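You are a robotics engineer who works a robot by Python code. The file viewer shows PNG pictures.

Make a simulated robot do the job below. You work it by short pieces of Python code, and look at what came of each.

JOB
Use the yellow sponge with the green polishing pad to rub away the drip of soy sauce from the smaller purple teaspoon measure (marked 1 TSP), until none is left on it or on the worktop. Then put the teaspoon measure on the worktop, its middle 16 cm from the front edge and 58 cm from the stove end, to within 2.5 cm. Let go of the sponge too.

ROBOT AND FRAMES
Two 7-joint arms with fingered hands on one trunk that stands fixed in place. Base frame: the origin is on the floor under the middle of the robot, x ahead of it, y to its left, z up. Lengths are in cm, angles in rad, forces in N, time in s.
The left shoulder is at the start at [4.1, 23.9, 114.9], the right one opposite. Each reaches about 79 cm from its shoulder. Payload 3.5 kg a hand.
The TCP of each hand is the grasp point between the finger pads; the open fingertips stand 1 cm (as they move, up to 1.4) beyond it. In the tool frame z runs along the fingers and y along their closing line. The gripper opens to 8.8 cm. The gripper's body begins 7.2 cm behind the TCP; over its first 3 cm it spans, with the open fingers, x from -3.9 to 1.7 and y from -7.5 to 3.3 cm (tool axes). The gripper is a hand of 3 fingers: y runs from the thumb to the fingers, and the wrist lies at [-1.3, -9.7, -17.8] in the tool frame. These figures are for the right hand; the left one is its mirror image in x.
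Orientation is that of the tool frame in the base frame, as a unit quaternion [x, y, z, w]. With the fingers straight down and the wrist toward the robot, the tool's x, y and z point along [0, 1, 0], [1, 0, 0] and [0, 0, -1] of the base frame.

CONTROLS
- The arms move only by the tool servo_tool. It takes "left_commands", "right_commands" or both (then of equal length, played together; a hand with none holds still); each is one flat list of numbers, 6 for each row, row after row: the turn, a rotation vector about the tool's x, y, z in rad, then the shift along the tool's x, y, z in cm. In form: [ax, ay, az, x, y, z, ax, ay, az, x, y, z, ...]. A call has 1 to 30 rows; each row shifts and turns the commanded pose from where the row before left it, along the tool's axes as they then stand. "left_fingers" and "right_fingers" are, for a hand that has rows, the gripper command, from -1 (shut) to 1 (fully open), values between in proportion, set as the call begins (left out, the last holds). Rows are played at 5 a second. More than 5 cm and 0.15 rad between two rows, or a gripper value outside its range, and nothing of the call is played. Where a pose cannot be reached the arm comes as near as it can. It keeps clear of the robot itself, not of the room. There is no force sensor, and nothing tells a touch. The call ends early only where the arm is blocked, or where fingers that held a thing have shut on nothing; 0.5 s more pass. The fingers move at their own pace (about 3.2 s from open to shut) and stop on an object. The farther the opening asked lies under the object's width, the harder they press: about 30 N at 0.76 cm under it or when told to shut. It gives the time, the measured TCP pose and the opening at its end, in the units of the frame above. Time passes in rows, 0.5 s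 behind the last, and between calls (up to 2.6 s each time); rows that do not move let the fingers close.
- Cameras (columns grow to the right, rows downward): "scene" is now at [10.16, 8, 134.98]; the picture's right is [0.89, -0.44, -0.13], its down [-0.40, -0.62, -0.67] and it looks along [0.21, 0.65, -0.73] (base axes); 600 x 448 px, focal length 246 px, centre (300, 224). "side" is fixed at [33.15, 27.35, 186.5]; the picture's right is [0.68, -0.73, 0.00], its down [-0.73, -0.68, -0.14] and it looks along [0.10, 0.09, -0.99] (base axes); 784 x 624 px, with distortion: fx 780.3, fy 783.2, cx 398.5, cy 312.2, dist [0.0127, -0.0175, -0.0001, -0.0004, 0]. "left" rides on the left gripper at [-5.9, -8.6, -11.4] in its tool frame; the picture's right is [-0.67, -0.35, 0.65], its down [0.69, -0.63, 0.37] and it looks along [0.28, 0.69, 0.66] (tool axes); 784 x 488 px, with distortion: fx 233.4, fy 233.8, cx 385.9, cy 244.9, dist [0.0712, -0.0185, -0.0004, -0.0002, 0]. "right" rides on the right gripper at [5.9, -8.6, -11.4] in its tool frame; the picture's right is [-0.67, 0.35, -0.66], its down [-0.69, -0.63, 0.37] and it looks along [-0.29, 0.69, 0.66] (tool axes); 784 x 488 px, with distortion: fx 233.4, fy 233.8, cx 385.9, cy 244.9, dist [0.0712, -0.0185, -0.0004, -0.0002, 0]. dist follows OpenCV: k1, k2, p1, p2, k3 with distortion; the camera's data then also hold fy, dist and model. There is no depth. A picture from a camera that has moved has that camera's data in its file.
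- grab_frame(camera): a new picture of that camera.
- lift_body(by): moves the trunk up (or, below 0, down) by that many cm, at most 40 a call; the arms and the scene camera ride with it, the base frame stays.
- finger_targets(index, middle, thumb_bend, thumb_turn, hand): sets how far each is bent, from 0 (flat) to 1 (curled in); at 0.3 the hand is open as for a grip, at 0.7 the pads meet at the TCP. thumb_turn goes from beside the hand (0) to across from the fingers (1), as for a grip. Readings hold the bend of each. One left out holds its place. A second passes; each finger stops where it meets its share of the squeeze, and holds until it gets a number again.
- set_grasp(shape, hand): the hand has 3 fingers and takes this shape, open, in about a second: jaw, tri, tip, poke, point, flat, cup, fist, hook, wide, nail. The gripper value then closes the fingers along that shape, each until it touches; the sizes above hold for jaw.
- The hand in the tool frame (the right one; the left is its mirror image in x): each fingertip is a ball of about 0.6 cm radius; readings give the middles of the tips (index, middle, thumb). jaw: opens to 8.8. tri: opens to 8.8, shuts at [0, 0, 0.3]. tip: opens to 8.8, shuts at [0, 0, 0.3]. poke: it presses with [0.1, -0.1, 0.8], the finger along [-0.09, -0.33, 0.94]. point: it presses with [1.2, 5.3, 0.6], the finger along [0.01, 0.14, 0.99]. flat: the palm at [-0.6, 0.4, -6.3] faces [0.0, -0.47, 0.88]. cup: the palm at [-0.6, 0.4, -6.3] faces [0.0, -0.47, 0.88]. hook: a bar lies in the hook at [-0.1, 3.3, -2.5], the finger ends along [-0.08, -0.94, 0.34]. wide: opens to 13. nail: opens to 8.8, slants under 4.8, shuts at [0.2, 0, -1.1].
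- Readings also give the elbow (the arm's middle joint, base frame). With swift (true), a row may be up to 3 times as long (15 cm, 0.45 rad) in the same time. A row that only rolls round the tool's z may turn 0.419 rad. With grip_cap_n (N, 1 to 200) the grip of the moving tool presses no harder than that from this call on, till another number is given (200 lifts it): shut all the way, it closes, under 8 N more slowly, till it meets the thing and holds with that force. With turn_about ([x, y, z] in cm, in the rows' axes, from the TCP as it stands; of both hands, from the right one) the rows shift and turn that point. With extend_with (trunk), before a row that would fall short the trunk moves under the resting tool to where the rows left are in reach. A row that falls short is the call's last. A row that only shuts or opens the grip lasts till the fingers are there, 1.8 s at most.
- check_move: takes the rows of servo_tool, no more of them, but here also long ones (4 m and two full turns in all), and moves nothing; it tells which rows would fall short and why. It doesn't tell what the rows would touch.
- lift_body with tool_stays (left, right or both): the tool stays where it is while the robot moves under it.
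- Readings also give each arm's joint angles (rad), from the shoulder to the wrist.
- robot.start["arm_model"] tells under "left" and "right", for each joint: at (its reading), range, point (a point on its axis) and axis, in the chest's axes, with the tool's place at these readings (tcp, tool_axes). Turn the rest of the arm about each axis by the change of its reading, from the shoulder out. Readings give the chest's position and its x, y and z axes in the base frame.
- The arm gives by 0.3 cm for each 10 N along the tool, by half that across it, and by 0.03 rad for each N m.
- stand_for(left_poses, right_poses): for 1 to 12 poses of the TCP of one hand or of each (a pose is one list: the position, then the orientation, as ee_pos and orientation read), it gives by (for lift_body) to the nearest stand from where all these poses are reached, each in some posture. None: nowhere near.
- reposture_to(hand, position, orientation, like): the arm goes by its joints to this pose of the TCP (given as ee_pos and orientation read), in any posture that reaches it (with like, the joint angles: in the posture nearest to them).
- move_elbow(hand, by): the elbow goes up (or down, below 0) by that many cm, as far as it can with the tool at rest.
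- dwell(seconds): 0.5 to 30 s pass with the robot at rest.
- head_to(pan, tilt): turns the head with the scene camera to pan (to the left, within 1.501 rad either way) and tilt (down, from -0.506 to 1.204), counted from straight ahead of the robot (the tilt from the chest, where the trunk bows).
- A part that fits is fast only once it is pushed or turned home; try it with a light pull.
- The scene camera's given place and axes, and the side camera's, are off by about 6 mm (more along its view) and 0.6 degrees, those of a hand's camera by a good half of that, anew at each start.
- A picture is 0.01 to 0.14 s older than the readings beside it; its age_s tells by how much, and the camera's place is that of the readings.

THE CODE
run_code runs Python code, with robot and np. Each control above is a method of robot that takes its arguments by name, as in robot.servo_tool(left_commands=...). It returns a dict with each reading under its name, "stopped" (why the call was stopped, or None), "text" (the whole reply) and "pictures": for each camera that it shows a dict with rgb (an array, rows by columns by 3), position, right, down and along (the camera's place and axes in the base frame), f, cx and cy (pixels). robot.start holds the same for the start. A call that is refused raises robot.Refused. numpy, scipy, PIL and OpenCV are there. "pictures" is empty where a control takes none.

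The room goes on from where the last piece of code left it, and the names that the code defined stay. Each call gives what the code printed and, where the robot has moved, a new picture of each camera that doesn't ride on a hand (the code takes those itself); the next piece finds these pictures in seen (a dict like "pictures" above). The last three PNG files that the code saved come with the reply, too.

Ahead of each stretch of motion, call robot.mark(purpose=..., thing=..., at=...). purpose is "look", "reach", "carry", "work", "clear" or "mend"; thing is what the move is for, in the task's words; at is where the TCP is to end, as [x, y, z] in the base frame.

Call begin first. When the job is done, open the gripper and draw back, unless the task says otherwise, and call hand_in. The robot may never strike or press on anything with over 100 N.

Request:
begin()

```text
The code runs in /workdir/runs/start0.
time: 0.0
left_ee_pos: [31.49, 40.31, 112.31]
left_orientation: [0.707, 0.707, -0.001, 0.0]
left_opening: 8.78
left_shape: jaw
left_bend: [0.3, 0.3, 0.3, 0.97]
left_fingertips: [[-0.59, 4.91, 0.22], [0.79, 5.01, 0.31], [-0.05, -5.04, 0.17]]
left_joint angles: [-0.59, 1.466, 1.339, 2.313, 2.231, -1.798, 1.112]
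left_elbow: [-0.18, 53.73, 116.39]
right_ee_pos: [46.56, 2.41, 114.39]
right_orientation: [0.706, 0.708, -0.001, -0.001]
right_opening: 8.74
right_shape: jaw
right_bend: [0.3, 0.3, 0.3, 0.97]
right_fingertips: [[0.51, 4.88, 0.25], [-0.86, 5.02, 0.3], [-0.07, -5.02, 0.14]]
right_joint angles: [2.334, 0.737, -1.593, 1.803, -2.049, 1.59, -2.035]
right_elbow: [30.45, -26.71, 136.04]
trunk travel left (down, up): [-22.5, 22.9]
chest position: [1.48, 0.12, 114.78]
chest axes: [[0.9899, 0.0002, -0.1415], [-0.0004, 1.0, -0.0016], [0.1415, 0.0016, 0.9899]]
head pan, tilt: [1.119, 0.764]
at 0 s; pictures: scene, side
```

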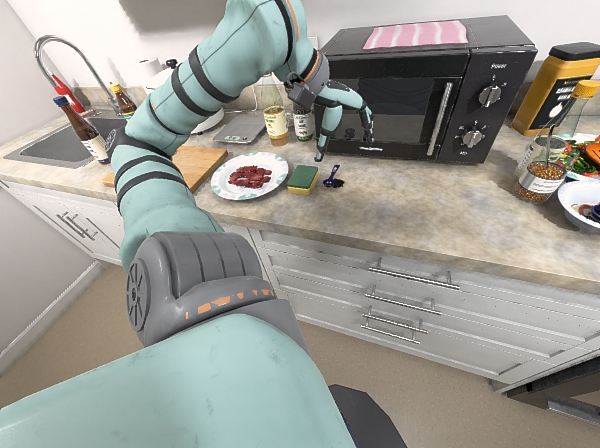

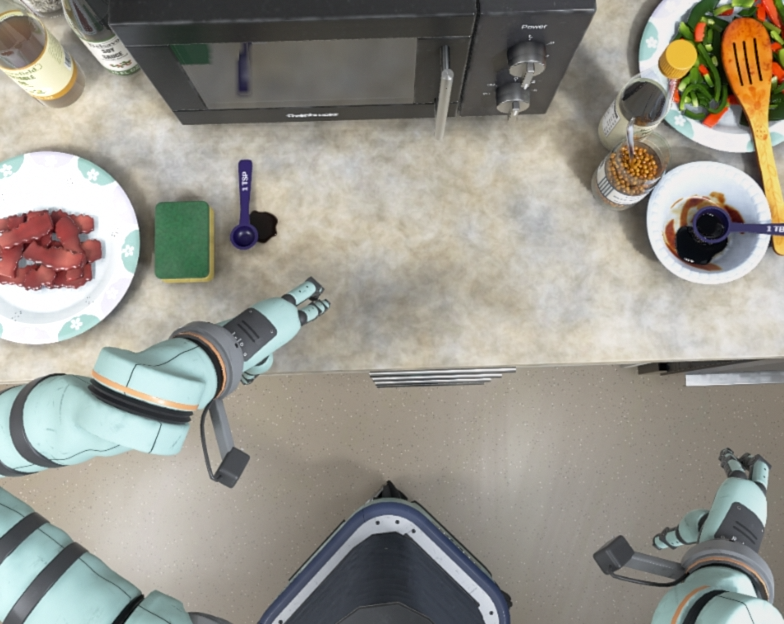

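```python
import cv2, json
from PIL import Image
S=robot.start
print(S.keys())
for k,v in S['pictures'].items():
    print(k,{a:b for a,b in v.items() if a!='rgb'})
print(json.dumps(S['arm_model'],default=lambda o:np.array(o).tolist()))
def crop(rgb,box,sc,name):
    im=Image.fromarray(rgb).crop(box)
    im=im.resize((im.width*sc,im.height*sc),Image.BICUBIC); im.save(name)
crop(S['pictures']['side']['rgb'],(130,140,330,300),6,'a.png')
crop(S['pictures']['scene']['rgb'],(270,140,370,210),10,'b.png')
```

```text
dict_keys(['stopped', 'text', 'time', 'left_ee_pos', 'left_orientation', 'left_opening', 'left_shape', 'left_bend', 'left_fingertips', 'left_joint angles', 'left_elbow', 'right_ee_pos', 'right_orientation', 'right_opening', 'right_shape', 'right_bend', 'right_fingertips', 'right_joint angles', 'right_elbow', 'trunk travel left (down, up)', 'chest position', 'chest axes', 'head pan, tilt', 'pictures', 'arm_model'])
scene {'position': array([ 10.16,   8.  , 134.98]), 'right': array([ 0.891 , -0.436 , -0.1267]), 'down': array([-0.4006, -0.6238, -0.6711]), 'along': array([ 0.2136,  0.6487, -0.7305]), 'f': 245.8, 'cx': 300.0, 'cy': 224.0, 'age_s': 0.021}
right {'position': array([ 38. ,   8.2, 125.7]), 'right': array([ 0.3497, -0.6701,  0.6548]), 'down': array([-0.6293, -0.6857, -0.3657]), 'along': array([ 0.694 , -0.2842, -0.6615]), 'f': 233.4, 'cx': 385.9, 'cy': 244.9, 'fy': 233.8, 'dist': array([ 0.0712, -0.0185, -0.0004, -0.0002,  0.    ]), 'model': 'radial', 'age_s': 0.022}
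left {'position': array([ 22.87,  34.31, 123.67]), 'right': array([-0.349 , -0.6698, -0.6554]), 'down': array([-0.6286,  0.686 , -0.3664]), 'along': array([ 0.6951,  0.2842, -0.6605]), 'f': 233.4, 'cx': 385.9, 'cy': 244.9, 'fy': 233.8, 'dist': array([ 0.0712, -0.0185, -0.0004, -0.0002,  0.    ]), 'model': 'radial', 'age_s': 0.02}
side {'position': array([ 33.15,  27.35, 186.5 ]), 'right': array([ 0.6814, -0.7319,  0.    ]), 'down': array([-0.7252, -0.6751, -0.1354]), 'along': array([ 0.0991,  0.0922, -0.9908]), 'f': 780.3, 'cx': 398.5, 'cy': 312.2, 'fy': 783.2, 'dist': array([ 0.0127, -0.0175, -0.0001, -0.0004,  0.    ]), 'model': 'radial', 'age_s': 0.1}
{"left": {"at": [-0.59044, 1.46643, 1.33797, 2.31204, 2.23018, -1.79856, 1.11265], "range": [[-1.15192, 2.96706], [-0.40143, 2.56563], [-2.56563, 2.56563], [0.03491, 2.51327], [-2.86234, 2.86234], [-2.86234, 2.86234], [-3.00197, 3.00197]], "point": [[3.75, 17.12, 0.12], [2.64, 23.76, 0.45], [0.66, 32.56, 0.1], [-1.98, 53.64, 1.29], [4.9, 51.29, 7.56], [17.64, 41.12, 18.14], [21.54, 41.13, 14.27]], "axis": [[0.0008, -0.9549, -0.297], [0.8318, 0.1655, -0.5298], [0.2191, -0.9749, 0.0394], [0.6917, 0.1267, -0.711], [-0.6555, 0.5233, -0.5445], [-0.9022, -0.3822, -0.1998], [-0.7097, -0.0015, 0.7045]], "slides": [false, false, false, false, false, false, false], "tcp": [29.77, 39.88, 1.93], "tool_axes": [[0.0004, 1.0, 0.0024], [0.9897, -0.0007, 0.1429], [0.1429, 0.0023, -0.9897]]}, "right": {"at": [2.33385, 0.73566, -1.59349, 1.8031, -2.04884, 1.58912, -2.0347], "range": [[-1.15192, 2.96706], [-0.40143, 2.56563], [-2.56563, 2.56563], [0.03491, 2.51327], [-2.86234, 2.86234], [-2.86234, 2.86234], [-3.00197, 3.00197]], "point": [[3.75, -17.48, 0.07], [5.19, -23.23, 3.28], [11.09, -25.21, 9.82], [25.8, -27.09, 25.08], [29.33, -18.19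, 25.56], [32.46, 0.71, 22.27], [36.36, 0.73, 18.39]], "axis": [[-0.0004, -0.9558, 0.294], [0.6926, -0.2123, -0.6894], [0.6538, -0.2191, 0.7243], [-0.6855, 0.2339, 0.6895], [0.1613, 0.9723, -0.1695], [-0.1921, 0.3893, -0.9009], [0.7089, 0.0026, -0.7053]], "slides": [false, false, false, false, false, false, false], "tcp": [44.57, 2.04, 6.04], "tool_axes": [[-0.0013, 1.0, 0.0024], [0.9899, 0.001, 0.1417], [0.1417, 0.0025, -0.9899]]}}
at 0 s; pictures: a.png, b.png
```

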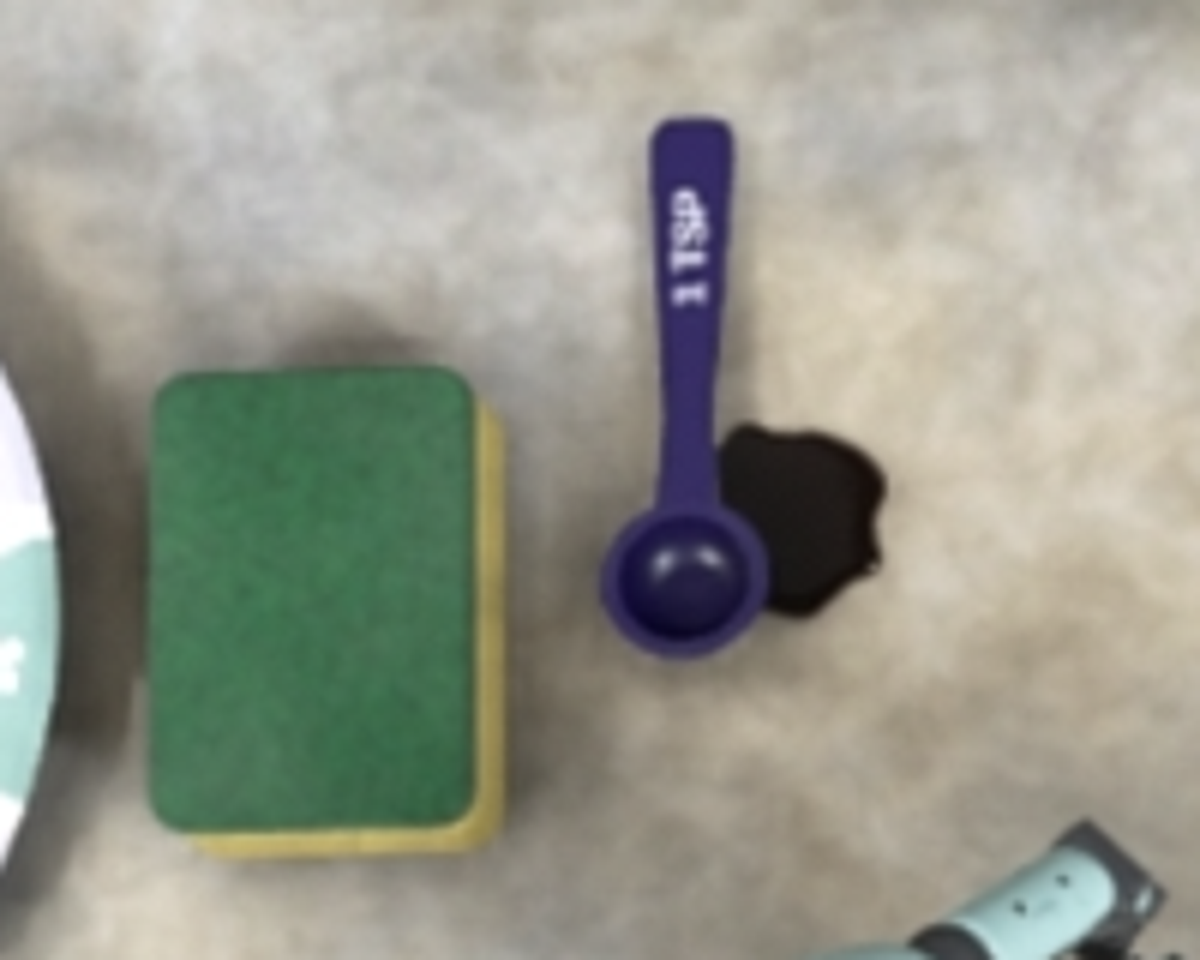

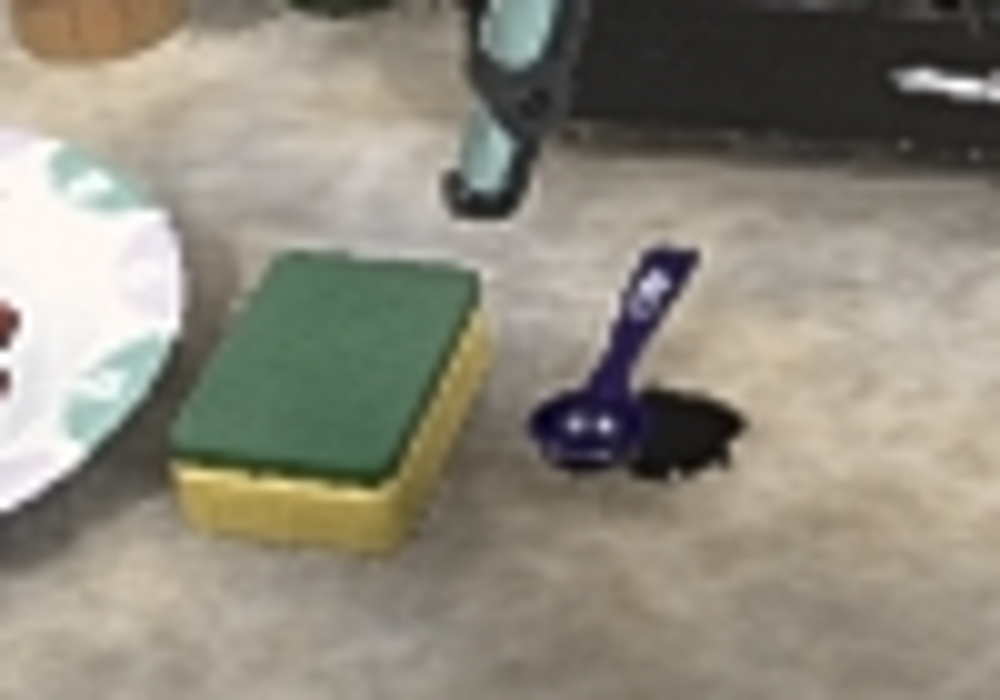

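```python
crop(S['pictures']['left']['rgb'],(0,0,784,488),2,'a.png')
crop(S['pictures']['right']['rgb'],(0,0,784,488),2,'b.png')
crop(S['pictures']['scene']['rgb'],(0,0,600,448),3,'c.png')
```

```text
at 0 s; pictures: a.png, b.png, c.png
```

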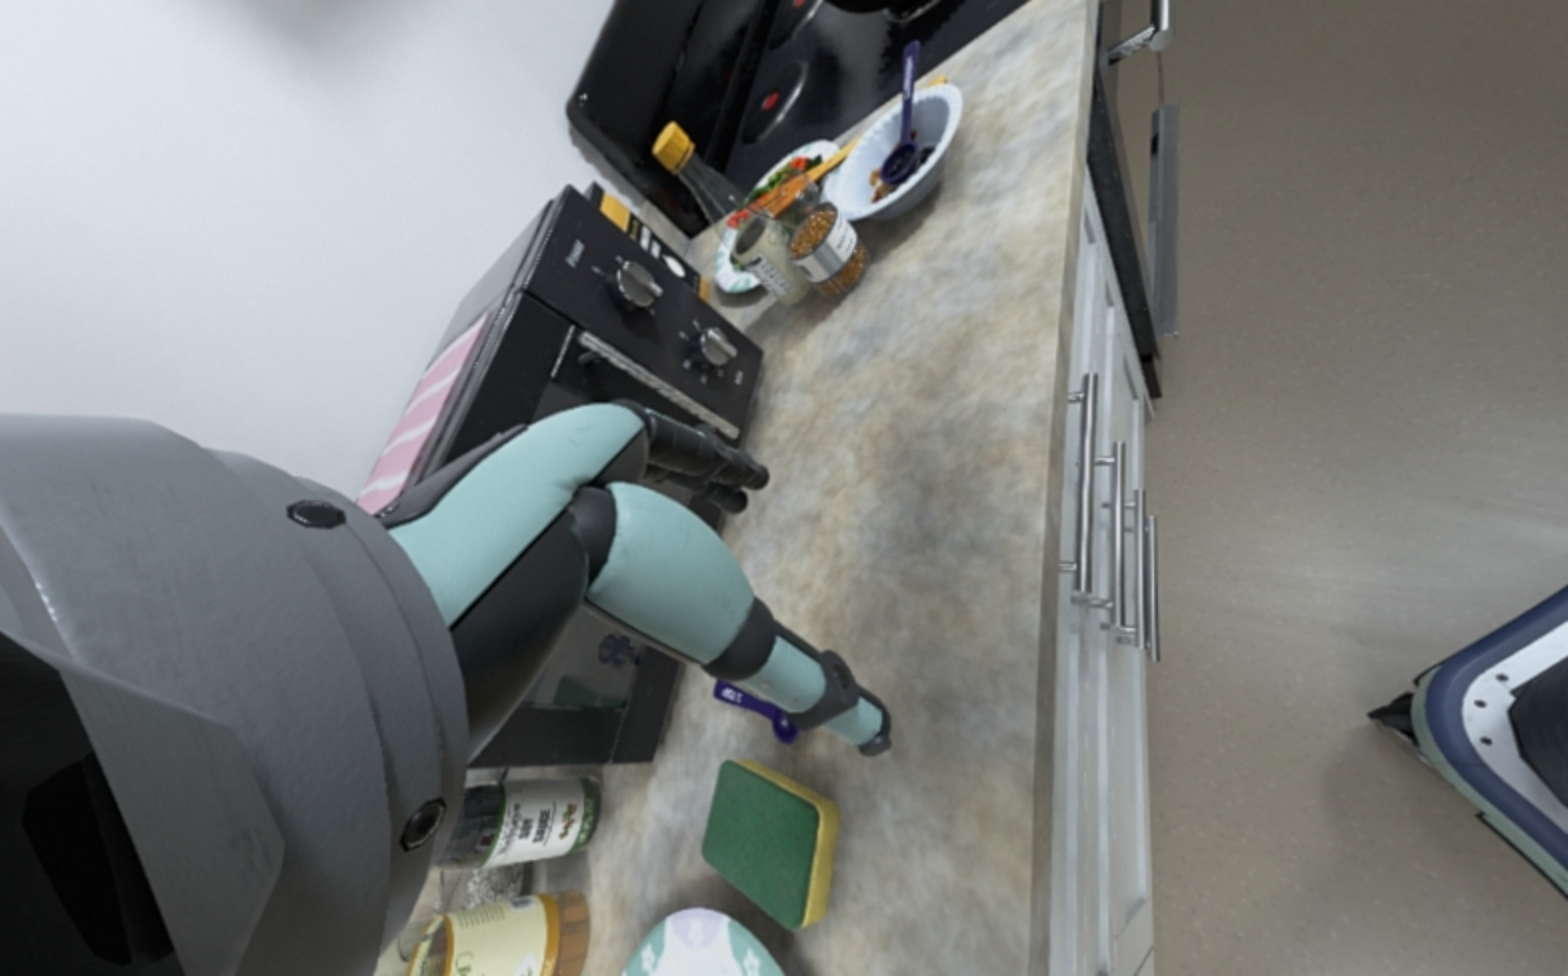

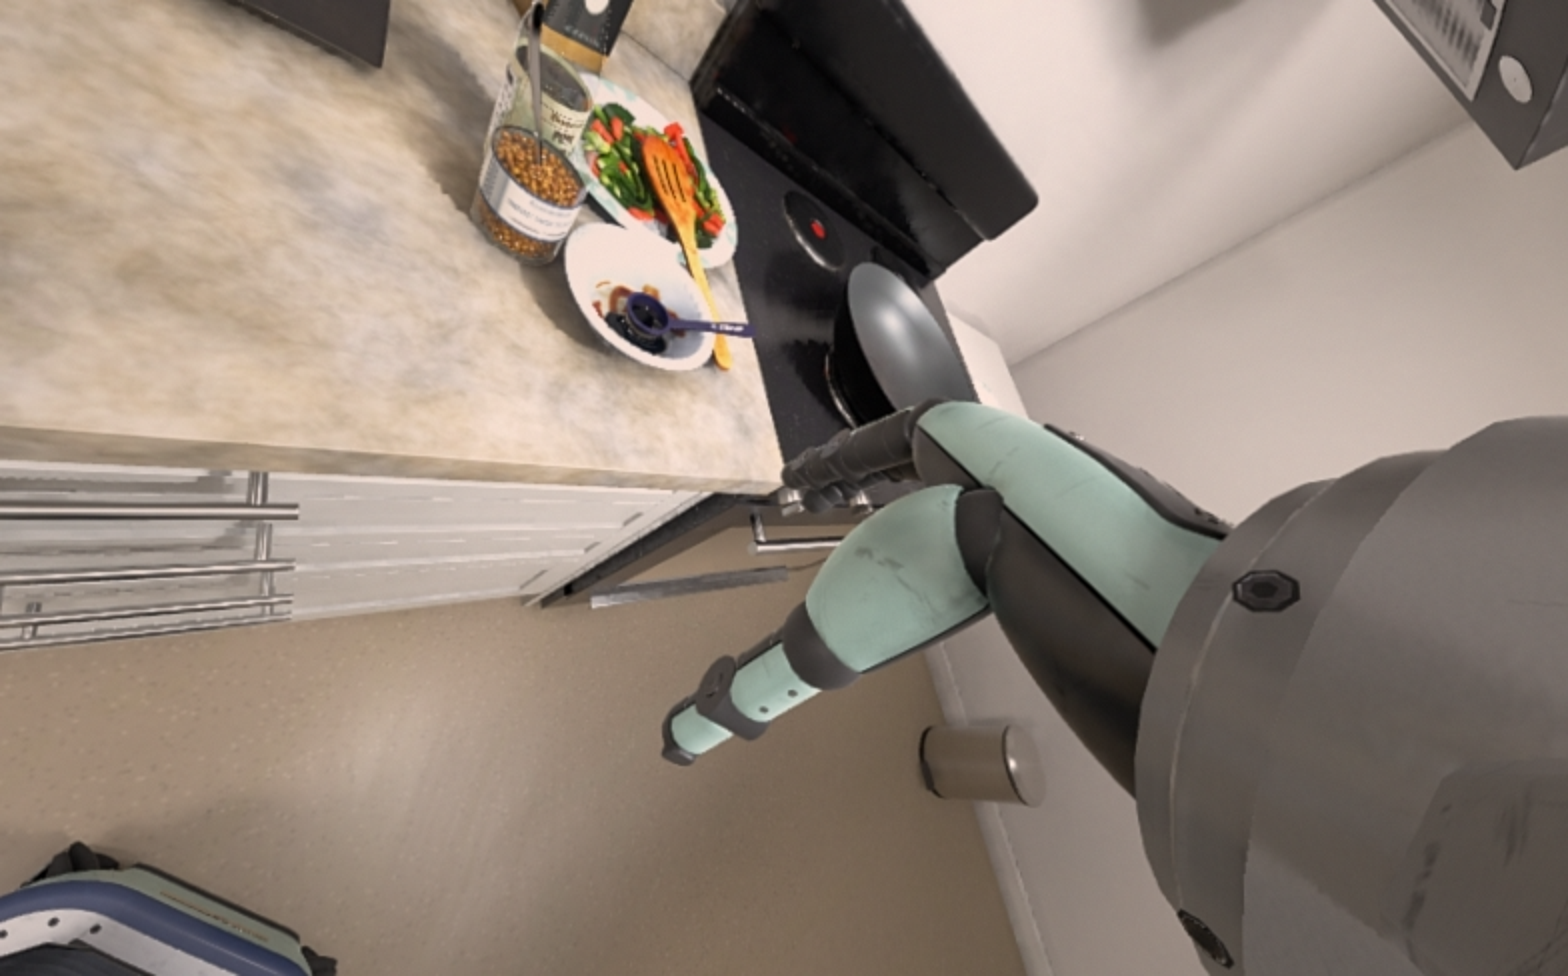

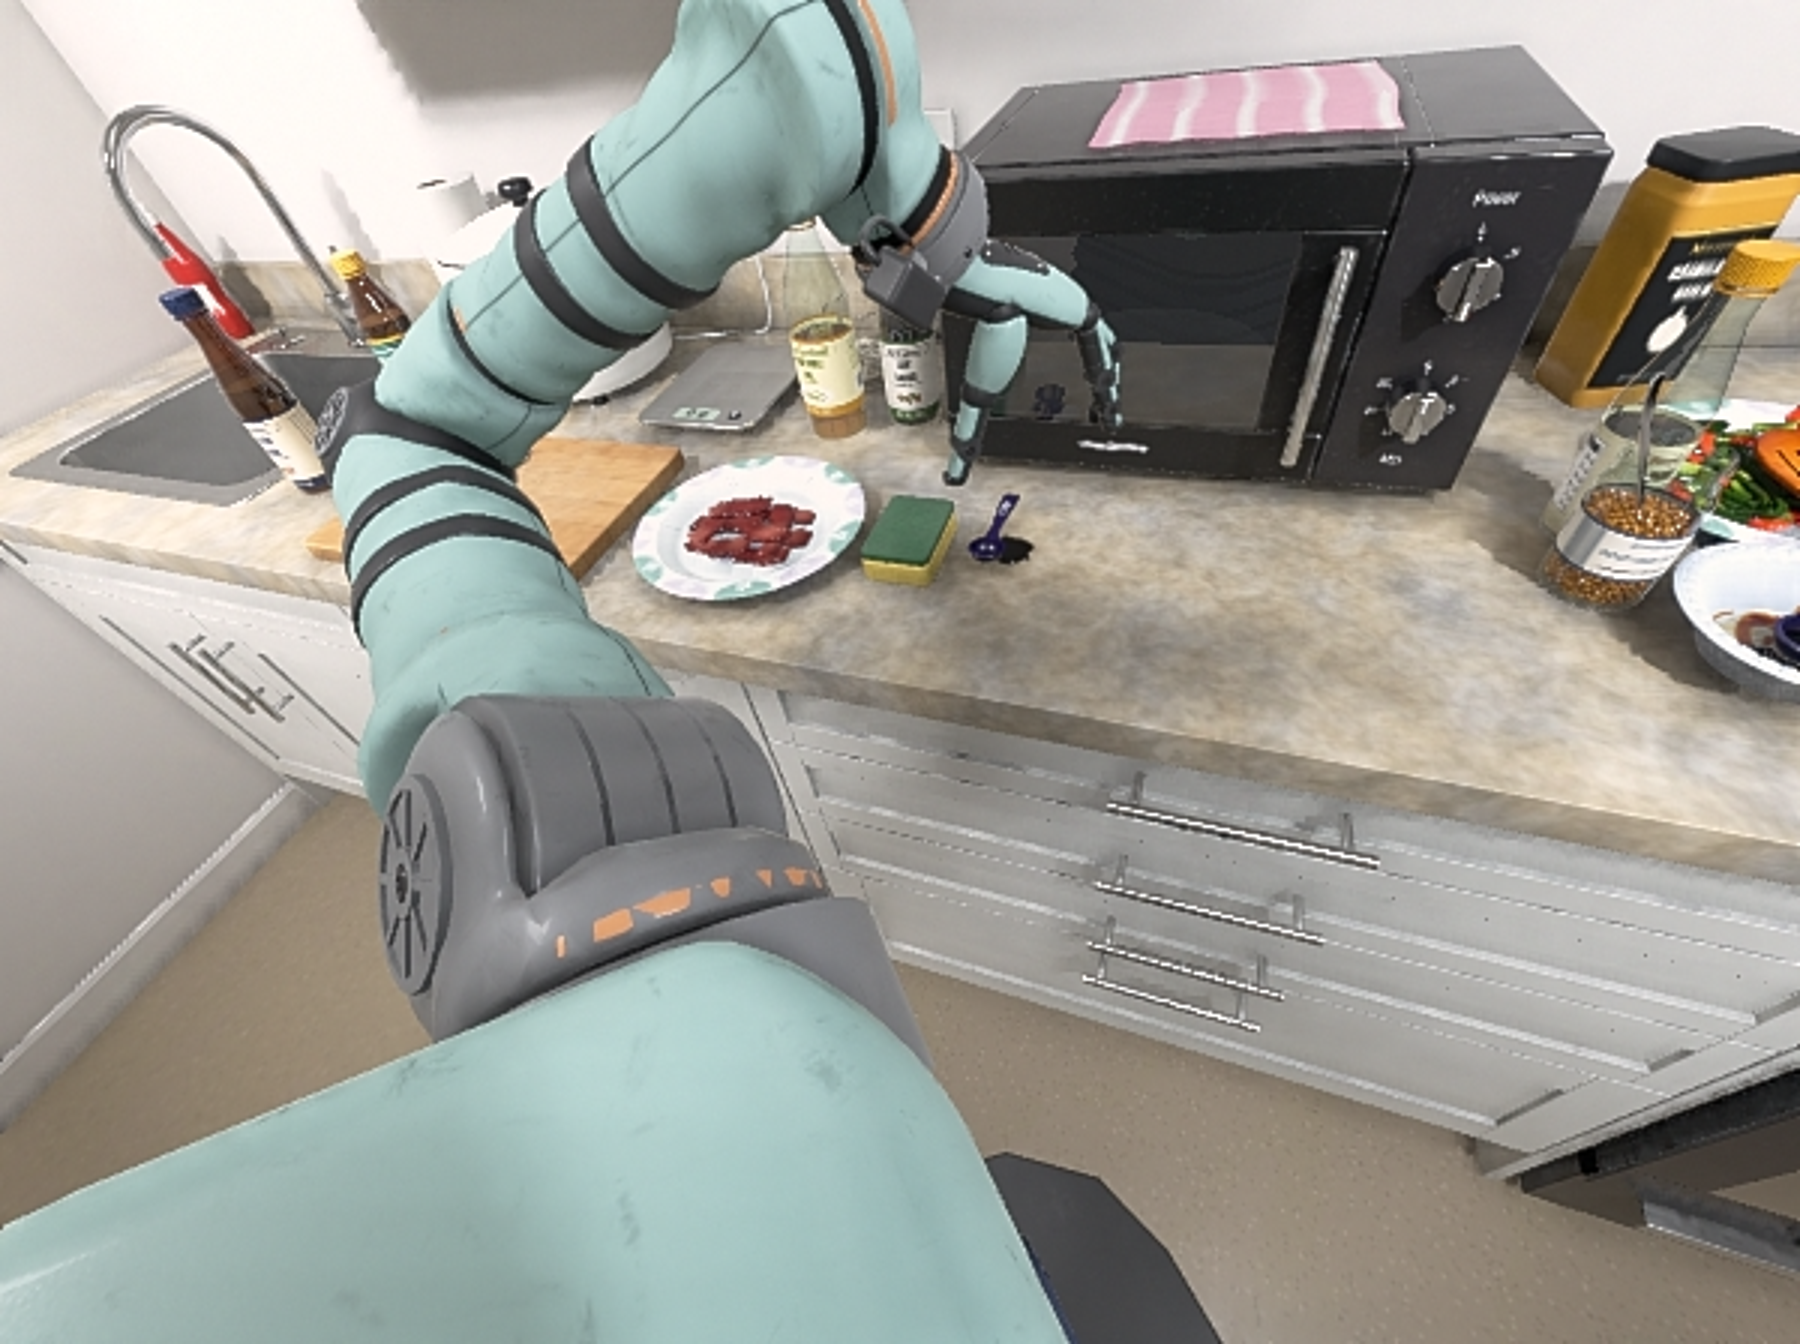

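```python
from scipy.spatial.transform import Rotation as Rot
np.set_printoptions(precision=3,suppress=True,linewidth=160)
def Kd(c):
    K=np.array([[c['f'],0,c['cx']],[0,c.get('fy',c['f']),c['cy']],[0,0,1.]]); d=np.array(c.get('dist',np.zeros(5)),float); return K,d
def Rc(c): return np.array([c['right'],c['down'],c['along']],float)
def ray(c,uv):
    K,d=Kd(c)
    p=cv2.undistortPointsIter(np.array([[uv]],float),K,d,None,None,(cv2.TERM_CRITERIA_COUNT|cv2.TERM_CRITERIA_EPS,100,1e-9))[0,0]
    v=Rc(c).T@np.array([p[0],p[1],1]); return np.array(c['position'],float),v/np.linalg.norm(v)
def onz(c,uv,z):
    o,v=ray(c,uv); return o+v*(z-o[2])/v[2]
def proj(c,P):
    K,d=Kd(c); Q=(np.atleast_2d(np.array(P,float))-c['position'])@Rc(c).T
    return cv2.projectPoints(Q,np.zeros(3),np.zeros(3),K,d)[0][:,0]
def tri(*obs):
    A=np.zeros((3,3));b=np.zeros(3);rs=[ray(c,uv) for c,uv in obs]
    for o,v in rs:
        M=np.eye(3)-np.outer(v,v);A+=M;b+=M@o
    p=np.linalg.solve(A,b)
    return p,np.array([np.linalg.norm(np.cross(p-o,v)) for o,v in rs])
P0=S['pictures'];sd,sc,lc,rc=P0['side'],P0['scene'],P0['left'],P0['right']
def s6(x,y): return (130+x/6,140+y/6)
def c10(x,y): return (270+x/10,140+y/10)
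print('drip right',tri((sd,s6(885,490)),(sc,c10(745,423))))
print('drip bottom',tri((sd,s6(800,615)),(sc,c10(665,478))))
print('handle end',tri((sd,s6(693,118)),(sc,c10(676,250)),(lc,(715/2,688/2))))
print('bowl',tri((sd,s6(685,578)),(sc,c10(587,422)),(lc,(786/2,728/2))))
print('sponge top ctr',tri((sd,s6(312,598)),(sc,c10(332,360)),(lc,(764/2,842/2))))
print('mw corner R',tri((sd,(546,113)),(sc,(1452/3,490/3)),(lc,(763/2,352/2)),(rc,(381/2,67/2))))
print('mw corner L',tri((sd,(184,124)),(lc,(653/2,762/2))))
print('tbsp bowl',tri((sd,(711,224)),(lc,(900/2,163/2)),(rc,(649/2,314/2))))
crop(lc['rgb'],(330,310,460,480),7,'a.png')
crop(rc['rgb'],(300,20,460,280),4,'b.png')
crop(sd['rgb'],(0,0,784,624),2,'c.png')
```

```text
drip right (array([40.891, 55.18 , 90.432]), array([0.166, 0.166]))
drip bottom (array([37.822, 54.622, 90.275]), array([0.236, 0.236]))
handle end (array([44.022, 63.73 , 90.401]), array([0.292, 0.208, 0.246]))
bowl (array([36.615, 56.697, 91.546]), array([0.102, 0.234, 0.189]))
sponge top ctr (array([31.11 , 61.329, 92.936]), array([0.231, 0.245, 0.287]))
mw corner R (array([74.072, 39.584, 92.301]), array([0.34 , 0.626, 0.283, 0.485]))
mw corner L (array([41.763, 72.078, 92.059]), array([0.165, 0.165]))
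tbsp bowl (array([76.982, 15.252, 92.842]), array([0.315, 0.221, 0.459]))
at 0 s; pictures: a.png, b.png, c.png
```

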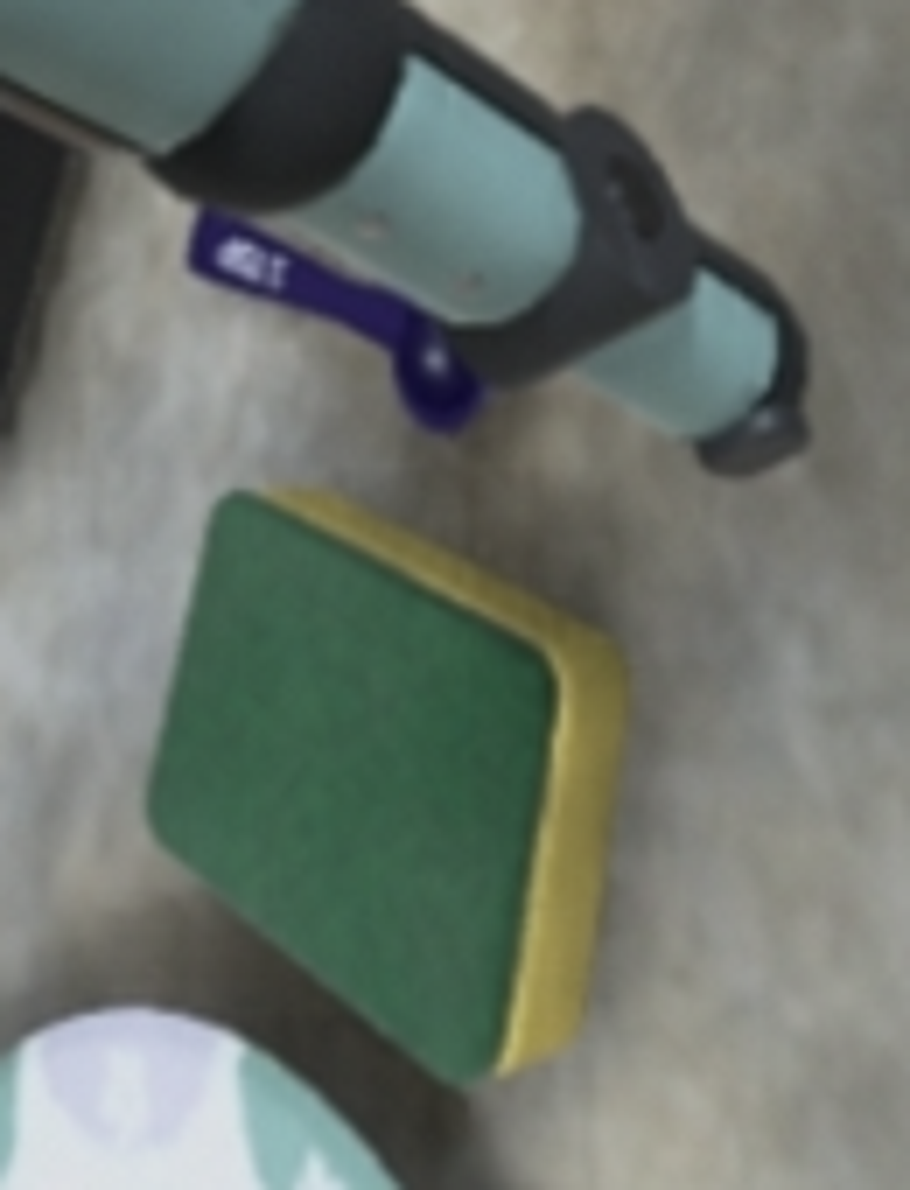

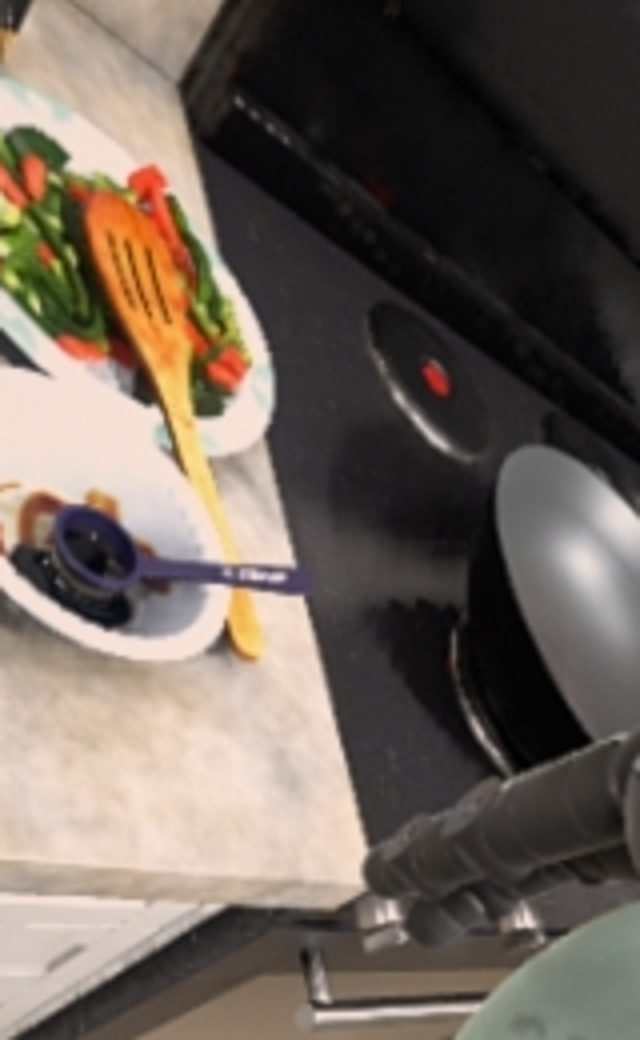

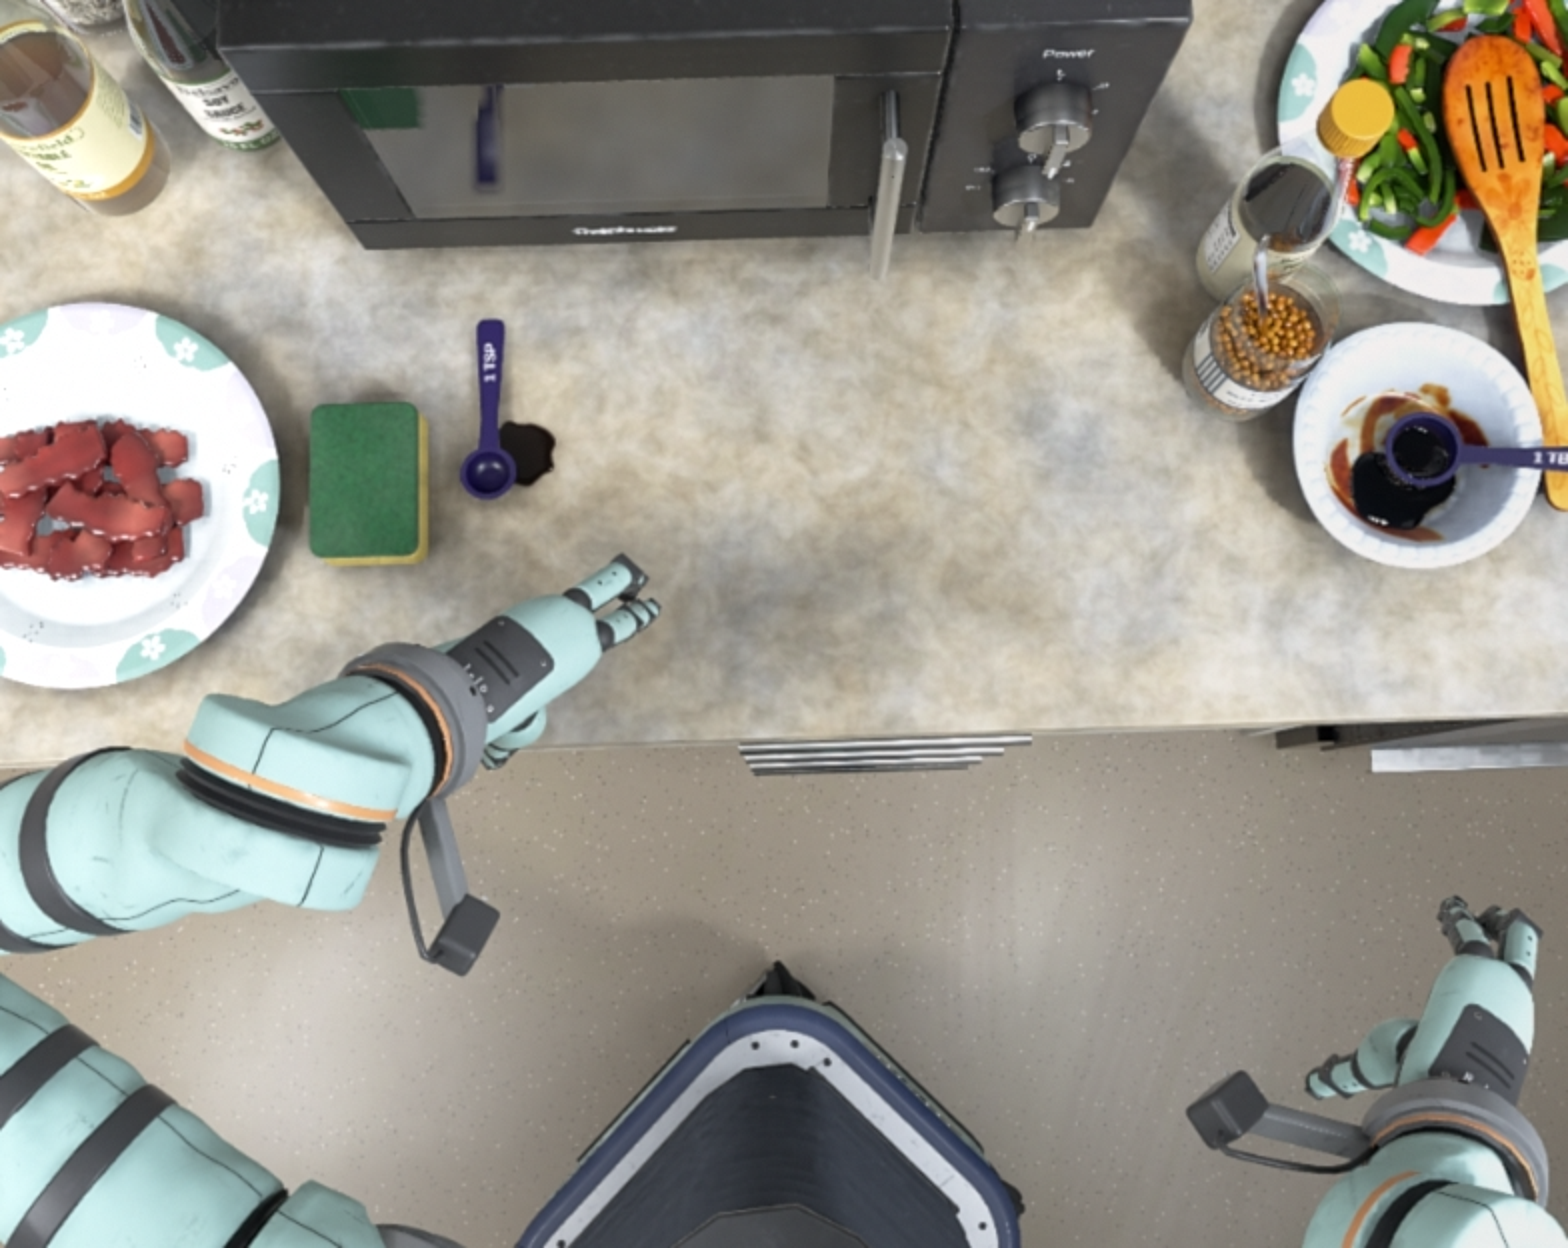

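```python
for z in (90,90.4):
    print(z)
    a=onz(sd,(15/2,768/2),z);b=onz(sd,(1560/2,713/2),z);m=onz(sd,(700/2,741/2),z);print(a,m,b,np.degrees(np.arctan2(*(b-a)[[1,0]])))
    print('rc end',[onz(rc,(300+x/4,20+y/4),z) for x,y in [(366,850),(320,650),(275,470),(200,180),(180,85)]])
    print('rc front',[onz(rc,(x/2,y/2),z) for x,y in [(5,427),(400,455),(700,478)]])
    print('lc end',[onz(lc,(x/2,y/2),z) for x,y in [(1025,3),(940,70),(850,128),(692,238)]])
ang=np.radians(-45.1)
U=np.array([np.cos(ang),np.sin(ang),0]);V=np.array([-np.sin(ang),np.cos(ang),0]);Z=np.array([0,0,1.])
def W(u,v,z): return U*u+V*v+Z*z
def toW(p): p=np.array(p);return np.array([p@U,p@V,p[2]])
def rect(c,z,u0,u1,v0,v1,s):
    uu,vv=np.meshgrid(np.arange(u0,u1,1/s),np.arange(v1,v0,-1/s))
    P=uu.reshape(-1,1)*U+vv.reshape(-1,1)*V+Z*z
    Q=(P-c['position'])@Rc(c).T
    px=proj(c,P).astype(np.float32)
    bad=(Q[:,2]<=0)|(np.hypot(Q[:,0],Q[:,1])>2.0*Q[:,2]);px[bad]=-100
    px=px.reshape(*uu.shape,2)
    return cv2.remap(np.ascontiguousarray(c['rgb']),px[...,0],px[...,1],cv2.INTER_CUBIC)
def grid(im,u0,u1,v0,v1,s,step):
    im=im.copy()
    for u in np.arange(np.ceil(u0/step)*step,u1,step):
        x=int(round((u-u0)*s));o=im.copy();cv2.line(o,(x,0),(x,im.shape[0]),(255,0,0),1);im=cv2.addWeighted(o,.4,im,.6,0);cv2.putText(im,'%g'%u,(x+2,12),0,.4,(255,0,0),1)
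    for v in np.arange(np.ceil(v0/step)*step,v1,step):
        y=int(round((v1-v)*s));o=im.copy();cv2.line(o,(0,y),(im.shape[1],y),(255,0,0),1);im=cv2.addWeighted(o,.4,im,.6,0);cv2.putText(im,'%g'%v,(2,y-2),0,.4,(255,0,0),1)
    return im
B=(-35,75,40,100,7)
ims=[grid(rect(c,90.1,*B),*B,10) for c in (sd,sc,lc,rc)]
Image.fromarray(np.vstack([np.hstack(ims[:2]),np.hstack(ims[2:])])).save('a.png')
```

```text
90
[ 3.546 65.463 90.   ] [33.418 35.78  90.   ] [70.92 -1.96 90.  ] -45.02025093245258
rc end [array([79.932, -6.841, 90.   ]), array([90.381,  2.957, 90.   ]), array([100.654,  13.11 ,  90.   ]), array([119.338,  32.001,  90.   ]), array([126.92 ,  38.915,  90.   ])]
rc front [array([43.132, 26.536, 90.   ]), array([52.746, 16.976, 90.   ]), array([69.116,  0.42 , 90.   ])]
lc end [array([82.844, -4.425, 90.   ]), array([88.391,  2.897, 90.   ]), array([98.551, 11.327, 90.   ]), array([125.079,  37.557,  90.   ])]
90.4
[ 3.668 65.305 90.4  ] [33.417 35.745 90.4  ] [70.764 -1.838 90.4  ] -45.02025093245258
rc end [array([79.462, -6.673, 90.4  ]), array([89.794,  3.015, 90.4  ]), array([99.952, 13.055, 90.4  ]), array([118.427,  31.734,  90.4  ]), array([125.924,  38.571,  90.4  ])]
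rc front [array([43.075, 26.331, 90.4  ]), array([52.581, 16.878, 90.4  ]), array([68.767,  0.508, 90.4  ])]
lc end [array([82.132, -3.965, 90.4  ]), array([87.613,  3.27 , 90.4  ]), array([97.652, 11.6  , 90.4  ]), array([123.865,  37.519,  90.4  ])]
at 0 s; pictures: a.png
```

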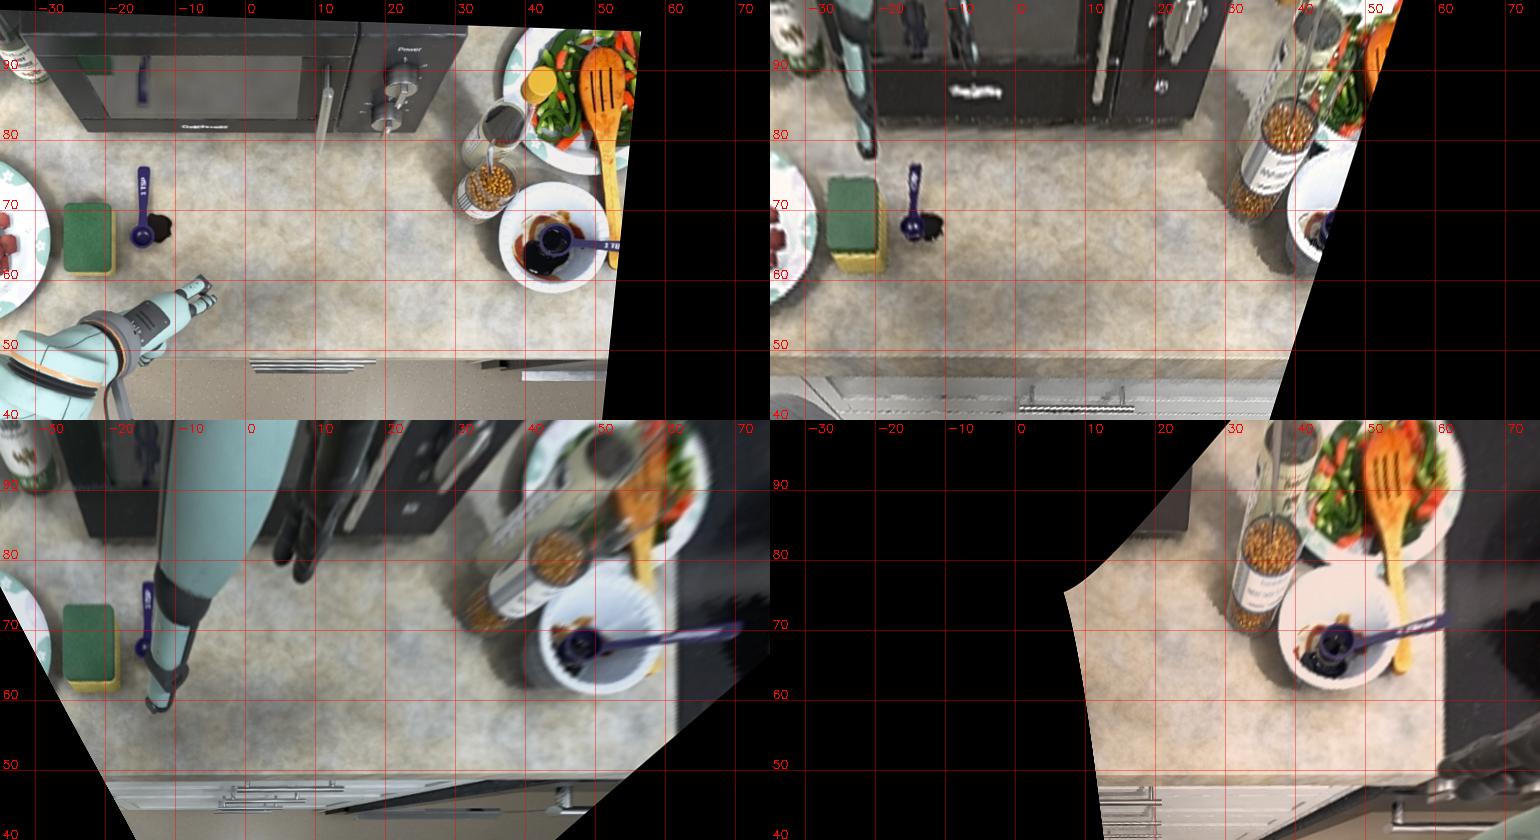

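```python
def gam(rgb,g=0.5): return (255*(rgb/255.)**g).astype(np.uint8)
crop(gam(sd['rgb']),(220,150,290,260),10,'a.png')
crop(gam(sc['rgb']),(315,160,355,195),24,'b.png')
def Rdown(ydir,tilt=0):
    # tool z down, tool y along ydir; tilt>0: fingers point toward +ydir
    y=np.array(ydir,float);y/=np.linalg.norm(y);z=-Z
    z2=z*np.cos(tilt)+y*np.sin(tilt);y2=y*np.cos(tilt)-z*np.sin(tilt)
    return np.array([np.cross(y2,z2),y2,z2]).T
def yd(deg): return np.array([np.cos(np.radians(deg)),np.sin(np.radians(deg)),0])
def pose(p,R): return [float(x) for x in list(p)+list(Rot.from_matrix(R).as_quat())]
for nm,p in (('spoon',W(-14.3,69,91.5)),('target',W(3.3,65.2,91.5))):
    for d in (-45,0,45,90,135):
        for t in (0,0.6):
            o=[]
            for h in ('left','right'):
                try: r=robot.stand_for(**{h+'_poses':[pose(p,Rdown(yd(d),t))]});o.append(r['text'][:90].replace('\n',' | '))
                except Exception as e: o.append(str(e)[:90])
            print(nm,d,t,o)
```

```text
spoon -45 0 ['by: -10.0', 'by: None']
spoon -45 0.6 ['by: -20.0', 'by: None']
spoon 0 0 ['by: 0.0', 'by: None']
spoon 0 0.6 ['by: 0.0', 'by: None']
spoon 45 0 ['by: 0.0', 'by: None']
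spoon 45 0.6 ['by: 0.0', 'by: None']
spoon 90 0 ['by: 0.0', 'by: None']
spoon 90 0.6 ['by: 0.0', 'by: None']
spoon 135 0 ['by: -10.0', 'by: None']
spoon 135 0.6 ['by: -10.0', 'by: None']
target -45 0 ['by: 0.0', 'by: None']
target -45 0.6 ['by: -10.0', 'by: None']
target 0 0 ['by: 0.0', 'by: None']
target 0 0.6 ['by: 0.0', 'by: None']
target 45 0 ['by: 0.0', 'by: None']
target 45 0.6 ['by: 0.0', 'by: None']
target 90 0 ['by: 0.0', 'by: None']
target 90 0.6 ['by: 0.0', 'by: None']
target 135 0 ['by: -20.0', 'by: None']
target 135 0.6 ['by: -20.0', 'by: None']
at 0 s; pictures: scene, side, a.png, b.png
```

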